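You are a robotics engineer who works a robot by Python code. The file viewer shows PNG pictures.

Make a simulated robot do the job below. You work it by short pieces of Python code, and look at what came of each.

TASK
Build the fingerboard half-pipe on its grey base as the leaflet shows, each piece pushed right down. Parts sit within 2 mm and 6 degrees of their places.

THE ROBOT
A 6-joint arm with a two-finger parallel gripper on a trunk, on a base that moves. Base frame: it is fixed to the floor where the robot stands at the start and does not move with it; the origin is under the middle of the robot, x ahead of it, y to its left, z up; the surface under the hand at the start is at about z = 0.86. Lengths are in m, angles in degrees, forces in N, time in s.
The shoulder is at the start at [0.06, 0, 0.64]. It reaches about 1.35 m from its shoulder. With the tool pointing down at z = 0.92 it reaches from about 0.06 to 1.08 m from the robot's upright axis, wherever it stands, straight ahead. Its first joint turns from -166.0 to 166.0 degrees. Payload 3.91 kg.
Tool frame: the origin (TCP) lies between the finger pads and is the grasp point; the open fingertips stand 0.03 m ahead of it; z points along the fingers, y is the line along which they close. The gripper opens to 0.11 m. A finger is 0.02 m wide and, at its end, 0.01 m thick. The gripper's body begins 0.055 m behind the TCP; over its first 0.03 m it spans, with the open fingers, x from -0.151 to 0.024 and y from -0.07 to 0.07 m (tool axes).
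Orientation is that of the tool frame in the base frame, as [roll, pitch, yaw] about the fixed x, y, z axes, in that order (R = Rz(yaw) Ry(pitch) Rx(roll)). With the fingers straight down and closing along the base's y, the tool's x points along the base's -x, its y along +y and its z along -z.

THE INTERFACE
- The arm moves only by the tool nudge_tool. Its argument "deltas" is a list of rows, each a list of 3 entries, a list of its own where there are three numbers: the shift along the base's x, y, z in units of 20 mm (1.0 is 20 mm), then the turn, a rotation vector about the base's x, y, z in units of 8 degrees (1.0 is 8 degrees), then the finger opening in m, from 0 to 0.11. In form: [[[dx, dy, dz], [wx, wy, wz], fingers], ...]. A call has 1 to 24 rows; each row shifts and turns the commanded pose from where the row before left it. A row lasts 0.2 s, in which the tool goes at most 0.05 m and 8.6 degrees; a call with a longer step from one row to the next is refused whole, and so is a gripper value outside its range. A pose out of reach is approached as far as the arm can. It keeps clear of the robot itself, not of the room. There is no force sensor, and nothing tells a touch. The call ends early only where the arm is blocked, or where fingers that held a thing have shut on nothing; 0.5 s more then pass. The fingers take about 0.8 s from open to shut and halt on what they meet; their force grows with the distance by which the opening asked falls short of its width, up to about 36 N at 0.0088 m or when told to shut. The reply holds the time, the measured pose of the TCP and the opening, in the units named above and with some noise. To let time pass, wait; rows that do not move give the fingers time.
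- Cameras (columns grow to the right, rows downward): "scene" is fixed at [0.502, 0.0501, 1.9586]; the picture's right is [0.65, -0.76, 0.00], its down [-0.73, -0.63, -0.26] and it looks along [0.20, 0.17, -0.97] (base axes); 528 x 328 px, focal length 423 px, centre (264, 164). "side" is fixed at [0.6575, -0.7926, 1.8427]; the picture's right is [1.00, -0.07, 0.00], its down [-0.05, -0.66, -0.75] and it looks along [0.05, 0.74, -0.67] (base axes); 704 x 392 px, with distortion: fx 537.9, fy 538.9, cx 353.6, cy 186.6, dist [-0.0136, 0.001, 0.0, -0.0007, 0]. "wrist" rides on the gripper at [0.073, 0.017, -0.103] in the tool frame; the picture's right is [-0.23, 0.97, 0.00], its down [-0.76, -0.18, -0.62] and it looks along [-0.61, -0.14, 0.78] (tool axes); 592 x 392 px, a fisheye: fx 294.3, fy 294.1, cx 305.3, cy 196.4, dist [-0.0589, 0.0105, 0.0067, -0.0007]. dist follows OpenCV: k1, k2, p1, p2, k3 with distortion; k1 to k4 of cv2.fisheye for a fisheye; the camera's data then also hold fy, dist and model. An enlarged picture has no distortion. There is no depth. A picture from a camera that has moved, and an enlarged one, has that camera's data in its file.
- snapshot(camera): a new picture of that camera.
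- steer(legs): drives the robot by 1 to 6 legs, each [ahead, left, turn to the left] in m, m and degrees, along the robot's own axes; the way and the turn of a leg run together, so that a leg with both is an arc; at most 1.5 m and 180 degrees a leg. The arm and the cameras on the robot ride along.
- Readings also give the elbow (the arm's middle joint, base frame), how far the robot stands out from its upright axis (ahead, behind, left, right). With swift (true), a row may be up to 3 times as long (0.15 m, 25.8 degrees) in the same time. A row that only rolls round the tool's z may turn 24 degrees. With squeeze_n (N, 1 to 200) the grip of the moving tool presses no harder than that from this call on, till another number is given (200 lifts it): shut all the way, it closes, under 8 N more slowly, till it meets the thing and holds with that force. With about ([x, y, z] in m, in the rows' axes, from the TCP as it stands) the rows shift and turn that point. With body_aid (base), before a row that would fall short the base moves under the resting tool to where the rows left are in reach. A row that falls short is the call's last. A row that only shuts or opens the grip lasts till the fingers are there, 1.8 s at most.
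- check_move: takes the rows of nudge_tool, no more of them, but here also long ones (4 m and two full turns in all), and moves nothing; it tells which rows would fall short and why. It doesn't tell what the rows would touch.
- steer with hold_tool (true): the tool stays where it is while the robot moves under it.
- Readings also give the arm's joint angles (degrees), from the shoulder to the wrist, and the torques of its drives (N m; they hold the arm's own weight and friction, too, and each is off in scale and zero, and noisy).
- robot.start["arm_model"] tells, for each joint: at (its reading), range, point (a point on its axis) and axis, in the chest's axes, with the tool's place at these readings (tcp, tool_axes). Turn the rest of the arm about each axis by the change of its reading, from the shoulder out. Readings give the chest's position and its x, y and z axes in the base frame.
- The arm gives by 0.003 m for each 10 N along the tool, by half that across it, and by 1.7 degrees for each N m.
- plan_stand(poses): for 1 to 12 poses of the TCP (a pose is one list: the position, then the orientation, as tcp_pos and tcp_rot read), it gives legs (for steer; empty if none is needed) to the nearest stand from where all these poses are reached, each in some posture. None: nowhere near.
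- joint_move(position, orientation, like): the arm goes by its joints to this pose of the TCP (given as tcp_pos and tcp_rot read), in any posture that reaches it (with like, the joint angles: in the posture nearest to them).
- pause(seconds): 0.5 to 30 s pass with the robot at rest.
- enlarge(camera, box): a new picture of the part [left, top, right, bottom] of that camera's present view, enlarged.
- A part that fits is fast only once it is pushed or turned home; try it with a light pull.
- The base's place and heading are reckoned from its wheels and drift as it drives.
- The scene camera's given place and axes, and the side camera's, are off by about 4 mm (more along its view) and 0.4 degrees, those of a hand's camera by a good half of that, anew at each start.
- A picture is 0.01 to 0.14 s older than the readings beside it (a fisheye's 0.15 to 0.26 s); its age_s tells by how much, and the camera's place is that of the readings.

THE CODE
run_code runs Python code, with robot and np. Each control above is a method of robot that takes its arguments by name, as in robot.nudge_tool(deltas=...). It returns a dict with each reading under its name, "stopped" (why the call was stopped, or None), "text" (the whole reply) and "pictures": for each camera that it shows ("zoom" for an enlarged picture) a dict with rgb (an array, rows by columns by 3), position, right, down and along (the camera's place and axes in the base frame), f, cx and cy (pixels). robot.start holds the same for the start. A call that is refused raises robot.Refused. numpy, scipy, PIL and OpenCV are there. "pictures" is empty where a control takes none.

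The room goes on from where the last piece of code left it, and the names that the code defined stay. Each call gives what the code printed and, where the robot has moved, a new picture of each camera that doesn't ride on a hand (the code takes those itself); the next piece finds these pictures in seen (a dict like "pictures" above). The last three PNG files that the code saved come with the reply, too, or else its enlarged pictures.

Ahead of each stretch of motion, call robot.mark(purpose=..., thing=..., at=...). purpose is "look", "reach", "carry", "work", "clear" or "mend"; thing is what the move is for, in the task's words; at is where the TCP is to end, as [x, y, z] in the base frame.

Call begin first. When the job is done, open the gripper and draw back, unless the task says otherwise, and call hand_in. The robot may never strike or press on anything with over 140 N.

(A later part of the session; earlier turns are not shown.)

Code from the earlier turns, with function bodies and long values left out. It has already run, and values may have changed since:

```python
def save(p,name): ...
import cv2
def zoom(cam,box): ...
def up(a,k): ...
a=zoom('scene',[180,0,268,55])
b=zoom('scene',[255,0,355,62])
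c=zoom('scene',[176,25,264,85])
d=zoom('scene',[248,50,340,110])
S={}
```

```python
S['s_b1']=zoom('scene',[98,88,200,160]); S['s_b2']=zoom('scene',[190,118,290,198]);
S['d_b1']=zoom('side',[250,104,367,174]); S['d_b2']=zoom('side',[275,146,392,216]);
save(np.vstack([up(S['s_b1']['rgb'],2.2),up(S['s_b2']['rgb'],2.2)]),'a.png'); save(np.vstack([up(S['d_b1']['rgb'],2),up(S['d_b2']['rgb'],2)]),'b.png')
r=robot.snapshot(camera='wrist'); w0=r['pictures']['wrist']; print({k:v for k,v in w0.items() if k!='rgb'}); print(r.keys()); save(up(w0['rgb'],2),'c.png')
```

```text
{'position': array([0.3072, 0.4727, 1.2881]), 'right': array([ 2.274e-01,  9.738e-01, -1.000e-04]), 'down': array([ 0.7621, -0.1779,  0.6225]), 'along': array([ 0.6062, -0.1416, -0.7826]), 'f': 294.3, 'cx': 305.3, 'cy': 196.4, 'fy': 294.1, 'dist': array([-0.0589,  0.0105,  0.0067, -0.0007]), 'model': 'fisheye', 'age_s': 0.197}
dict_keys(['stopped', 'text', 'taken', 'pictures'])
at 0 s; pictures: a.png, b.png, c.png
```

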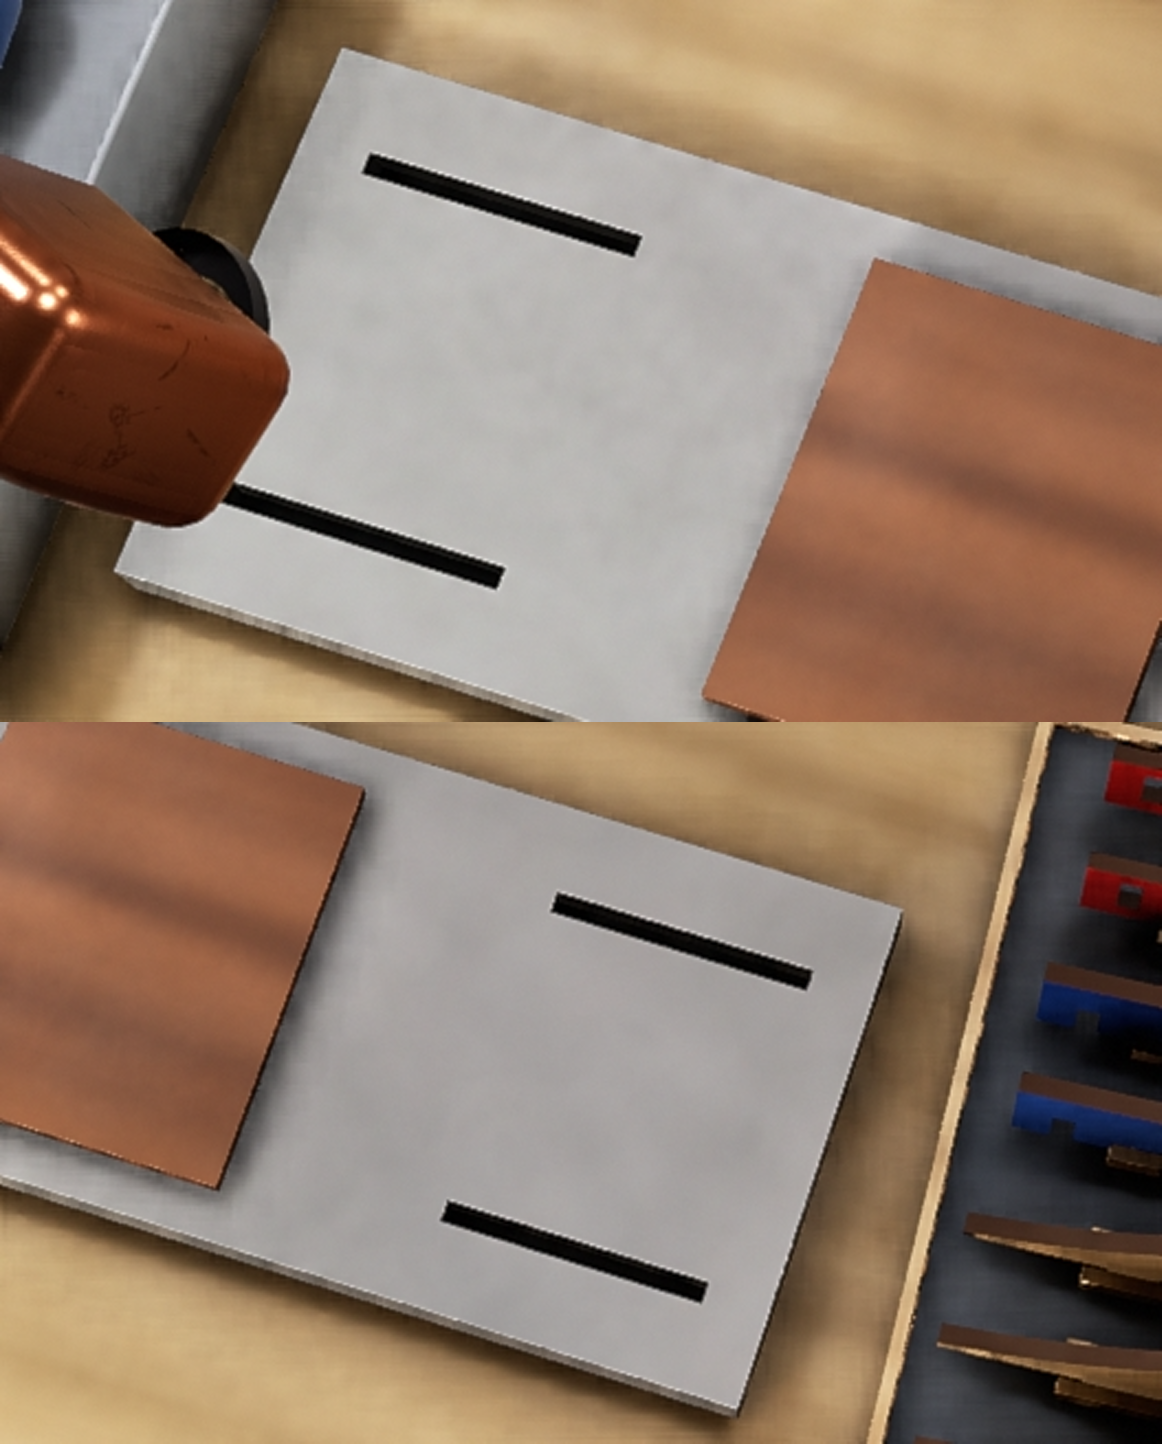

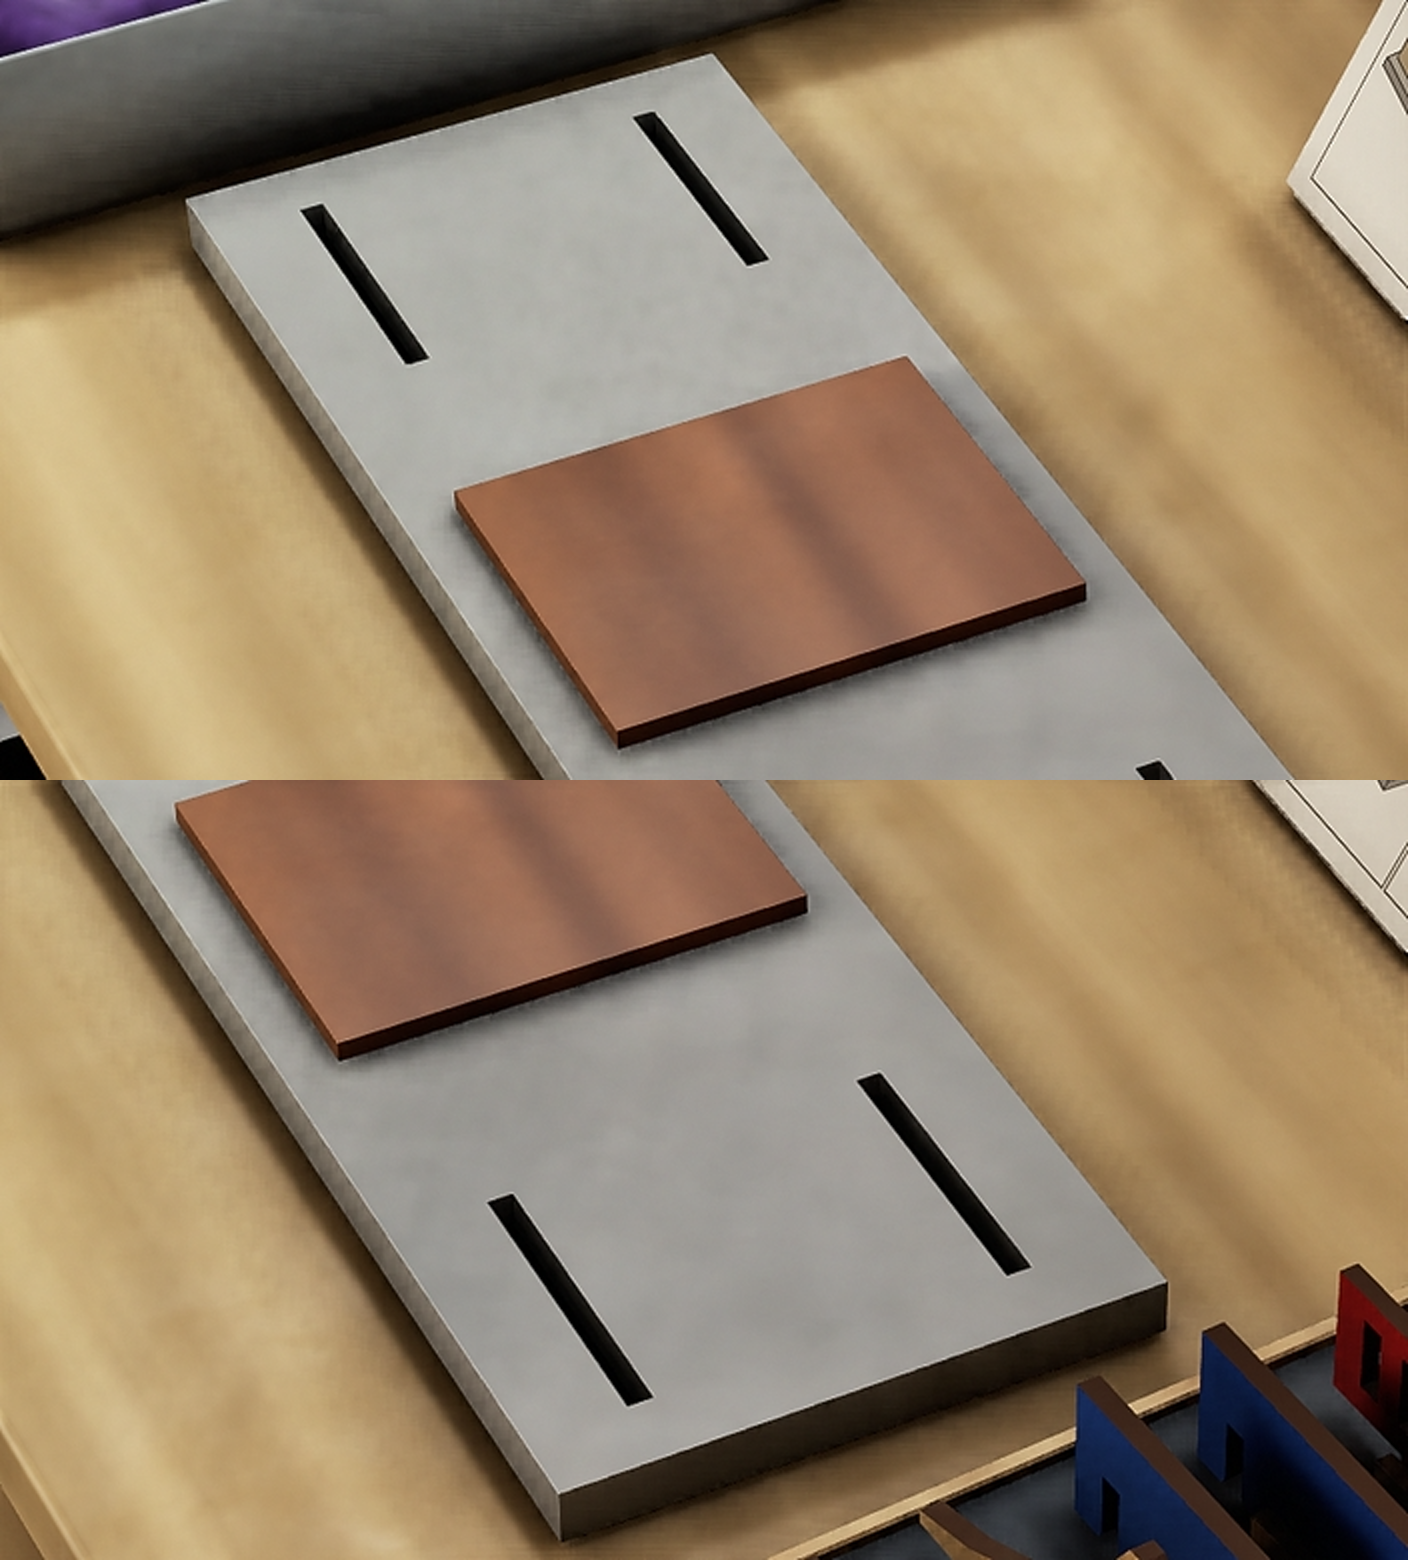

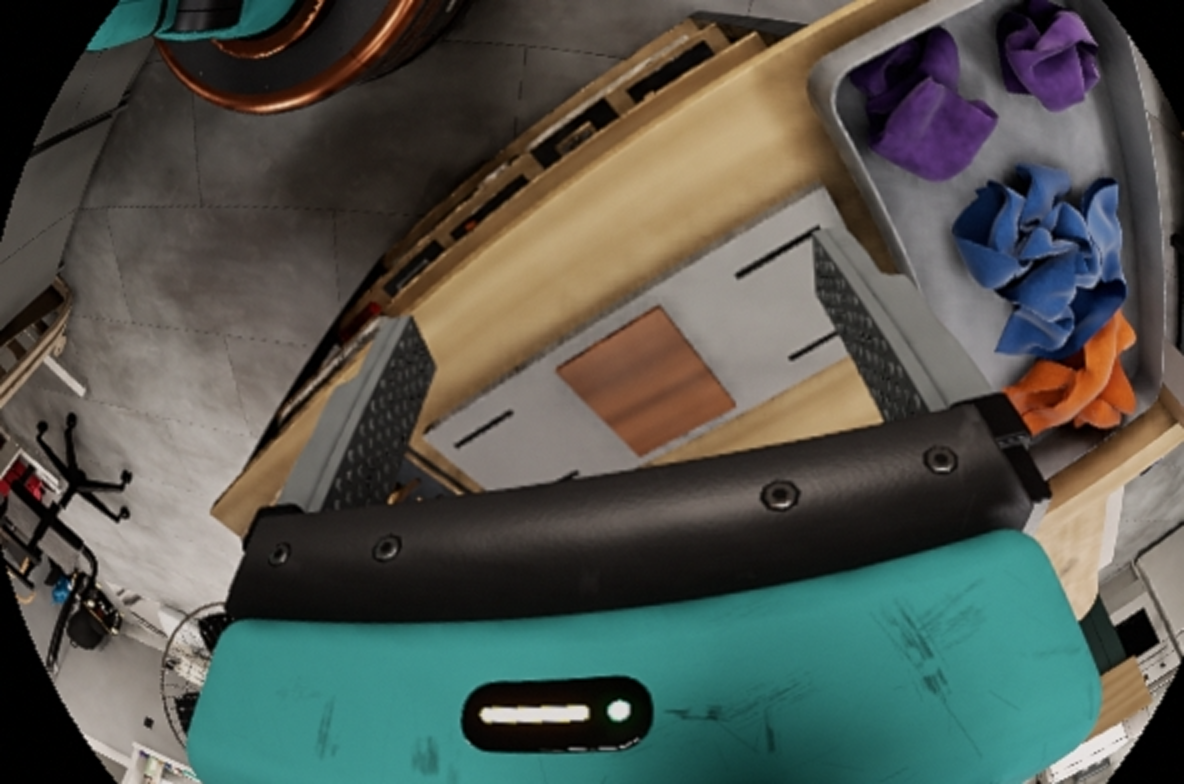

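```python
S['d_g']=zoom('side',[160,0,300,95]); S['s_g']=zoom('scene',[0,90,130,215]);
save(up(S['d_g']['rgb'],2),'a.png'); save(up(S['s_g']['rgb'],2.5),'b.png')
wz=zoom('wrist',[170,70,470,270]); print({k:v for k,v in wz.items() if k!='rgb'},wz['rgb'].shape); save(up(wz['rgb'],2),'c.png')
```

```text
{'position': array([0.3072, 0.4727, 1.2881]), 'right': array([ 2.274e-01,  9.738e-01, -1.000e-04]), 'down': array([ 0.7621, -0.1779,  0.6225]), 'along': array([ 0.6062, -0.1416, -0.7826]), 'f': 473.0, 'cx': 259.1, 'cy': 353.7, 'age_s': 0.197} (592, 592, 3)
at 0 s; pictures: a.png, b.png, c.png
```

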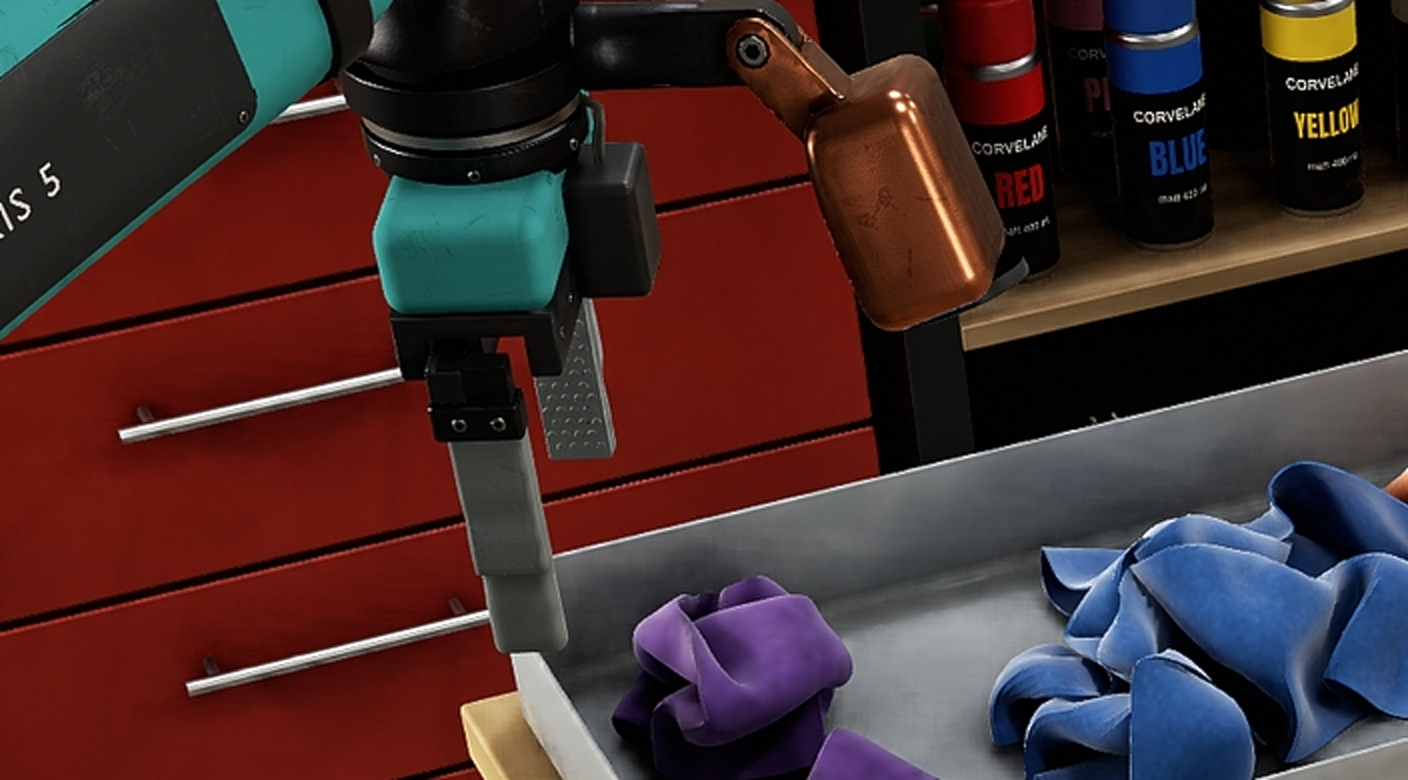

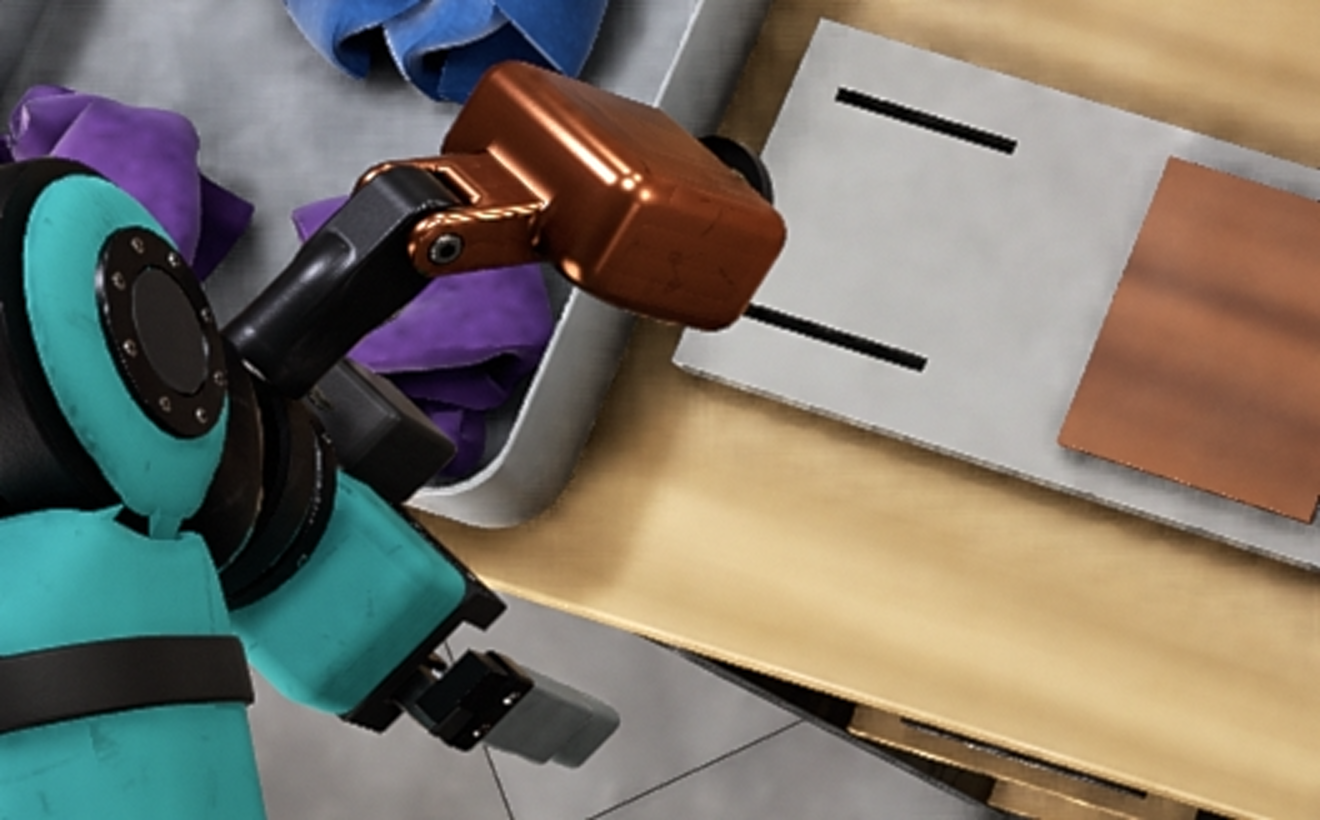

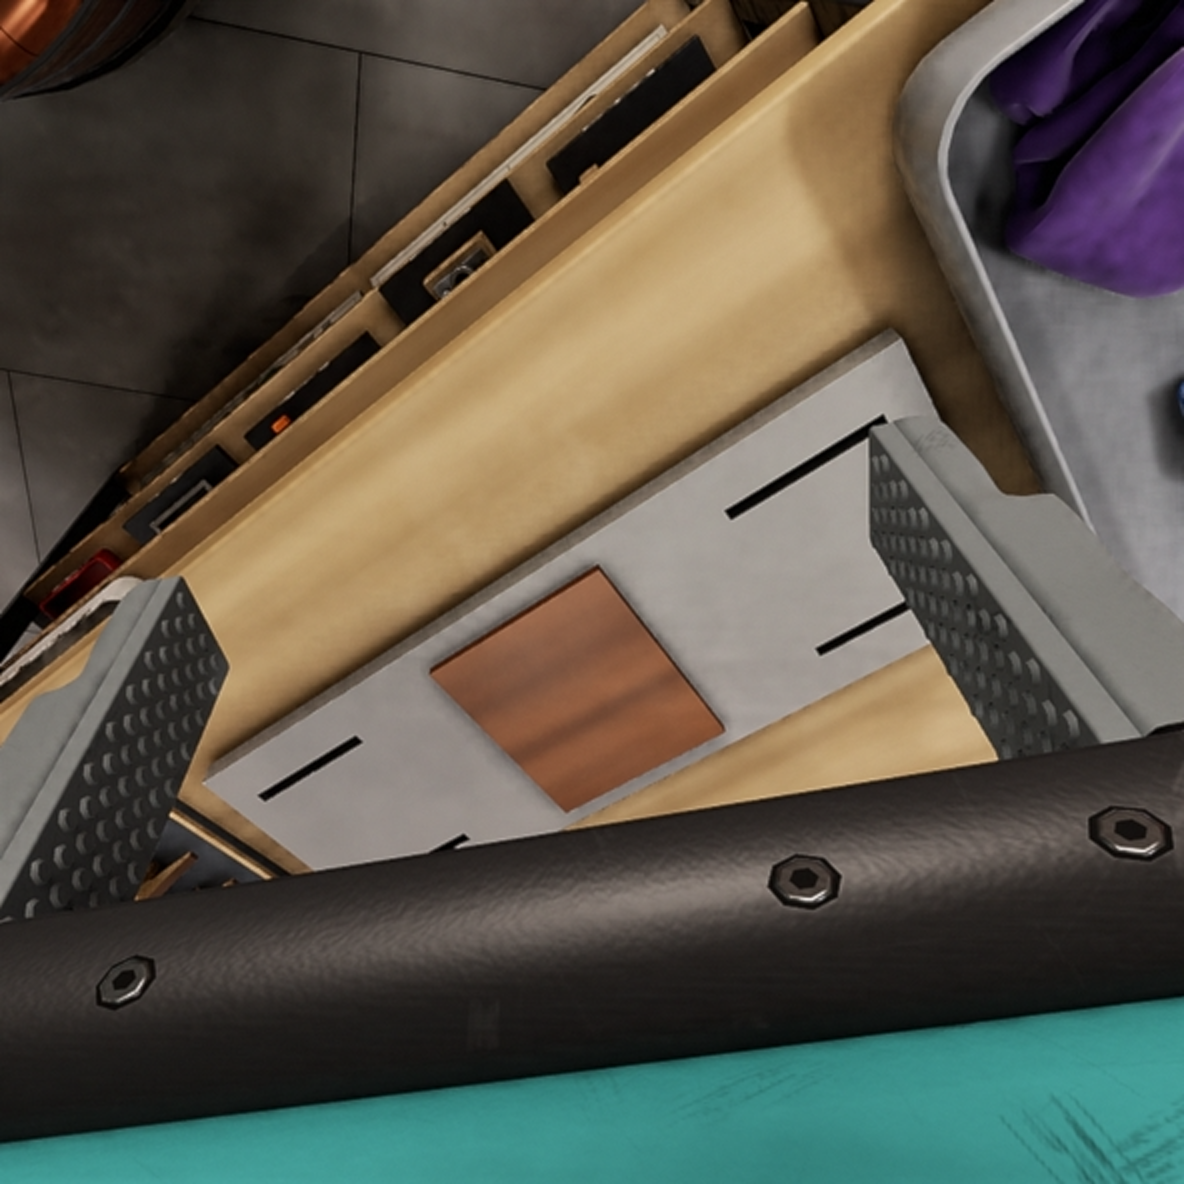

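```python
from scipy.spatial.transform import Rotation as Rot
from scipy.optimize import least_squares
np.set_printoptions(precision=4,suppress=True,linewidth=160)
def camR(p):
    M=np.array([p['right'],p['down'],p['along']]).T
    U,_,Vt=np.linalg.svd(M); return U@Vt
def ray0(p,u,v):
    d=camR(p)@np.array([(u-p['cx'])/p['f'],(v-p['cy'])/p['f'],1]); return np.array(p['position']),d/np.linalg.norm(d)
def tri_rays(rs):
    A=np.zeros((3,3));b=np.zeros(3)
    for o,d in rs:
        M=np.eye(3)-np.outer(d,d);A+=M;b+=M@o
    X=np.linalg.solve(A,b)
    return X,max(np.linalg.norm(np.cross(X-o,d)) for o,d in rs)
S['w0']=wz
K={'s':2.2,'d':2,'w':2}
raw={
'Lb':[('s_b1',342,47),('d_b1',712,54)],
'Lf':[('s_b1',115,571),('d_b1',186,199),('w0',901,338)],
'Rb':[('s_b2',902,909-722),('d_b2',1167,1281-780)],
'Rf':[('s_b2',736,1410-722),('d_b2',560,1494-780),('w0',204,781)],
'FLb':[('s_b1',875,258),('d_b1',906,356),('w0',725,731)],
'FLf':[('s_b1',703,694),('d_b1',454,491),('w0',598,568)],
'FRb':[('s_b2',364,788-722),('d_b1',1086,583),('w0',567,812)],
'FRf':[('s_b2',217,1186-722),('d_b1',618,731),('w0',430,672)],
'sLb1':[('s_b1',370,153),('d_b1',654,112)],'sLb2':[('s_b1',642,237),('d_b1',769,259)],'sLb3':[('s_b1',634,257),('d_b1',748,265)],'sLb4':[('s_b1',362,173),('d_b1',633,117)],
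'sLf2':[('s_b1',505,569),('d_b1',429,358)],'sLf3':[('s_b1',497,590),('d_b1',407,364)],
'sRb1':[('s_b2',558,892-722),('d_b2',879,1073-780)],'sRb2':[('s_b2',813,971-722),('d_b2',1031,1267-780)],'sRb3':[('s_b2',807,990-722),('d_b2',1008,1275-780)],'sRb4':[('s_b2',551,911-722),('d_b2',857,1081-780)],
'sRf1':[('s_b2',448,1201-722),('d_b2',513,1194-780)],'sRf2':[('s_b2',708,1283-722),('d_b2',653,1397-780)],'sRf3':[('s_b2',702,1303-722),('d_b2',628,1406-780)],'sRf4':[('s_b2',441,1221-722),('d_b2',488,1202-780)],
'r1_top_f':[('s_ribs',772,1363-722),('d_ribs',485,526)],'r1_top_b':[('s_ribs',777,1335-722),('d_ribs',511,517)],
'r2_top_f':[('s_ribs',805,1199-722),('d_ribs',637,458)],'r3_top_f':[('s_ribs',836,1038-722),('d_ribs',785,391)],'r4_top_f':[('s_ribs',867,880-722),('d_ribs',932,324)],
'r1_bot_f':[('s_ribs',730,1399-722),('d_ribs',486,744)],
'r1_tip_f':[('s_ribs',121,1253-722),('d_ribs',162,317)],'r4_tip_f':[('s_ribs',226,801-722),('d_ribs',579,139)],
'b1_L_f':[('s_rail',213,529),('d_rail',271,264)],'b1_R_f':[('s_rail',806,662),('d_rail',617,640)],
'b2_L_f':[('s_rail',247,381),('d_rail',403,207)],'b2_R_f':[('s_rail',836,516),('d_rail',755,576)],
'q1_L_f':[('s_rail',306,232),('d_rail',549,144)],'q1_R_f':[('s_rail',849,351),('d_rail',879,477)],
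'q2_L_f':[('s_rail',338,86),('d_rail',677,89)],'q2_R_f':[('s_rail',878,207),('d_rail',1011,416)],
'sh2_Lb':[('s_sh1',250,33),('d_sh2',667,832-780)],'sh2_Rb':[('s_sh1',671,125),('d_sh2',1018,1175-780)],'sh2_Rf':[('s_sh1',600,563),('d_sh2',533,1425-780)],'sh2_Lf':[('s_sh1',169,464),('d_sh2',198,1053-780)],
'sh1_Lb':[('s_sh2',265,765-722),('d_sh1',688,64)],'sh1_Rb':[('s_sh2',680,859-722),('d_sh1',1028,449)],'sh1_Rf':[('s_sh2',607,1310-722),('d_sh1',481,734)],'sh1_Lf':[('s_sh2',178,1209-722),('d_sh1',158,315)],
'dk1_1':[('s_sh2',949,929-722),('d_deck1',952,271)],'dk1_2':[('s_sh2',882,1379-722),('d_deck1',360,598)],
'dk2_1':[('s_sh1',759,165),('d_deck2',882,898-780)],'dk2_2':[('s_sh1',710,606),('d_deck2',372,1203-780)],
}
P0={}
for n,o in raw.items():
    X,e=tri_rays([ray0(S[k],u/K[k[0]],v/K[k[0]]) for k,u,v in o[:2]]); P0[n]=X
    print(n,X,round(e*1000,2))
def d(a,b): v=P0[b]-P0[a]; return round(np.linalg.norm(v)*1000,1), round(np.degrees(np.arctan2(v[1],v[0])),2)
for a,b in [('Rb','Lb'),('Rf','Lf'),('Rf','Rb'),('FRf','FRb'),('FRf','FLf'),('sRb2','sRb1'),('sRb3','sRb2'),('sRf1','sRb1'),('r1_top_f','r4_top_f'),('r1_top_f','r1_tip_f'),('r1_top_f','r1_top_b'),('b1_R_f','b1_L_f'),('q1_R_f','q1_L_f'),('sh1_Rf','sh1_Lf'),('sh1_Rf','sh1_Rb'),('sh2_Rf','sh2_Lf'),('sh2_Rf','sh2_Rb'),('dk1_2','dk1_1')]: print(a,b,d(a,b))
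```

```text
Lb [0.6214 0.6563 0.8896] 1.53
Lf [0.4765 0.5938 0.8902] 1.95
Rb [0.791  0.2593 0.8854] 1.2
Rf [0.6453 0.1978 0.8845] 1.28
FLb [0.6714 0.5014 0.8942] 1.38
FLf [0.5535 0.451  0.8943] 1.95
FRb [0.7135 0.403  0.8929] 1.22
FRf [0.5956 0.3528 0.8928] 1.7
sLb1 [0.6047 0.6284 0.8894] 1.35
sLb2 [0.6356 0.5555 0.889 ] 1.26
sLb3 [0.63   0.553  0.8891] 1.36
sLb4 [0.5989 0.6255 0.89  ] 1.5
sLf2 [0.5446 0.5169 0.8888] 1.56
sLf3 [0.539  0.5142 0.8891] 1.68
sRb1 [0.7279 0.3396 0.8863] 1.49
sRb2 [0.7592 0.2667 0.8852] 1.24
sRb3 [0.7536 0.2642 0.8853] 1.29
sRb4 [0.7223 0.3373 0.886 ] 1.44
sRf1 [0.6369 0.3011 0.8859] 1.45
sRf2 [0.6679 0.2282 0.885 ] 1.43
sRf3 [0.6622 0.2256 0.885 ] 1.6
sRf4 [0.631  0.2986 0.8859] 1.61
r1_top_f [0.6977 0.0183 0.9477] 1.18
r1_top_b [0.7028 0.021  0.9469] 1.22
r2_top_f [0.7277 0.0337 0.9476] 1.21
r3_top_f [0.7575 0.0494 0.9474] 1.2
r4_top_f [0.7875 0.0649 0.9475] 0.94
r1_bot_f [0.6977 0.0182 0.885 ] 1.68
r1_tip_f [0.6372 0.135  0.8884] 1.56
r4_tip_f [0.7271 0.1816 0.8884] 1.26
b1_L_f [0.7631 0.1934 0.9145] 1.04
b1_R_f [0.8226 0.0796 0.9138] 1.27
b2_L_f [0.7931 0.209  0.9147] 1.09
b2_R_f [0.8523 0.0947 0.9143] 0.88
q1_L_f [0.8256 0.22   0.921 ] 0.92
q1_R_f [0.8807 0.115  0.9205] 1.14
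q2_L_f [0.8558 0.2361 0.9208] 1.03
q2_R_f [0.9105 0.1303 0.9207] 0.98
sh2_Lb [0.936  0.1152 0.9004] 0.56
sh2_Rb [0.9913 0.0091 0.9002] 0.8
sh2_Rf [ 0.8767 -0.0503  0.9005] 1.11
sh2_Lf [0.8218 0.0555 0.9012] 1.09
sh1_Lb [0.8094 0.0491 0.9005] 0.96
sh1_Rb [ 0.8642 -0.0563  0.8999] 1.35
sh1_Rf [ 0.7499 -0.1159  0.8996] 1.57
sh1_Lf [ 0.6948 -0.01    0.8998] 1.47
dk1_1 [ 0.9004 -0.1266  0.8921] 1.34
dk1_2 [ 0.7859 -0.1856  0.8913] 1.75
dk2_1 [ 1.0008 -0.0169  0.8933] 1.08
dk2_2 [ 0.8894 -0.0811  0.8921] 1.35
Rb Lb (np.float64(431.8), np.float64(113.13))
Rf Lf (np.float64(430.6), np.float64(113.09))
Rf Rb (np.float64(158.1), np.float64(22.9))
FRf FRb (np.float64(128.2), np.float64(23.04))
FRf FLf (np.float64(106.8), np.float64(113.18))
sRb2 sRb1 (np.float64(79.3), np.float64(113.23))
sRb3 sRb2 (np.float64(6.2), np.float64(23.9))
sRf1 sRb1 (np.float64(98.9), np.float64(22.9))
r1_top_f r4_top_f (np.float64(101.2), np.float64(27.46))
r1_top_f r1_tip_f (np.float64(144.2), np.float64(117.41))
r1_top_f r1_top_b (np.float64(5.8), np.float64(27.69))
b1_R_f b1_L_f (np.float64(128.4), np.float64(117.61))
q1_R_f q1_L_f (np.float64(118.6), np.float64(117.68))
sh1_Rf sh1_Lf (np.float64(119.4), np.float64(117.47))
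sh1_Rf sh1_Rb (np.float64(129.0), np.float64(27.54))
sh2_Rf sh2_Lf (np.float64(119.2), np.float64(117.44))
sh2_Rf sh2_Rb (np.float64(129.0), np.float64(27.42))
dk1_2 dk1_1 (np.float64(128.7), np.float64(27.25))
at 0 s; pictures: none, as the robot has not moved
```

```python
def Rz(a): return Rot.from_euler('z',a,degrees=True).as_matrix()
def Rx(a): return Rot.from_euler('x',a,degrees=True).as_matrix()
def Ry(a): return Rot.from_euler('y',a,degrees=True).as_matrix()
def rv(v): return Rot.from_rotvec(np.radians(v)).as_matrix()
def T4(R=np.eye(3),t=(0,0,0)):
    T=np.eye(4);T[:3,:3]=R;T[:3,3]=t;return T
def ap(T,X): X=np.asarray(X,float); return X@T[:3,:3].T+T[:3,3]
inv=np.linalg.inv
# everything below in mm
def proj0(p,X):
    c=(np.asarray(X)-np.array(p['position'])*1000)@camR(p)
    return np.stack([p['f']*c[...,0]/c[...,2]+p['cx'],p['f']*c[...,1]/c[...,2]+p['cy']],-1)
def gam(a,g=0.55): return (255*(a/255.)**g).astype(np.uint8)
def rectify(p,O,eu,ev,ur,vr,s=8,pr=proj0,g=0.55,grid=10):
    us=ur[0]+(np.arange(int((ur[1]-ur[0])*s))+.5)/s; vs=vr[1]-(np.arange(int((vr[1]-vr[0])*s))+.5)/s
    U,V=np.meshgrid(us,vs); X=np.asarray(O)+U[...,None]*np.asarray(eu)+V[...,None]*np.asarray(ev)
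    q=(pr(p,X)-0.5).astype(np.float32)
    im=gam(cv2.remap(p['rgb'],q[...,0],q[...,1],cv2.INTER_CUBIC),g).copy()
    for u in np.arange(np.ceil(ur[0]/grid)*grid,ur[1],grid):
        x=int((u-ur[0])*s); cv2.putText(im,'%g'%u,(x-8,12),0,0.4,(0,255,255),1)
        for v in np.arange(np.ceil(vr[0]/grid)*grid,vr[1],grid):
            y=int((vr[1]-v)*s); cv2.drawMarker(im,(x,y),(0,255,255),0,5,1); cv2.putText(im,'%g'%v,(0,y+4),0,0.4,(0,255,255),1)
    return im
eY=Rz(27.5)[:,1]; eX=Rz(27.5)[:,0]; eZ=np.array([0,0,1.])
a=rectify(S['d_ribs'],P0['r1_bot_f']*1000,-eY,eZ,(-140,10),(-20,75),9)
b=rectify(S['s_ribs'],P0['r1_bot_f']*1000,-eY,eZ,(-140,10),(-20,75),9)
save(np.vstack([a,b]),'a.png')
a=rectify(S['d_rail'],P0['b2_L_f']*1000,-eY,eZ,(-10,140),(-55,10),9,g=0.4)
b=rectify(S['d_rail'],P0['q1_L_f']*1000,-eY,eZ,(-10,140),(-60,10),9,g=0.4)
c=rectify(S['s_rail'],P0['q1_L_f']*1000,-eY,eZ,(-10,140),(-60,10),9,g=0.4)
save(np.vstack([a,b,c]),'b.png')
a=zoom('side',[385,50,470,115]); save(up(a['rgb'],2.2),'c.png')
```

```text
at 0 s; pictures: a.png, b.png, c.png
```

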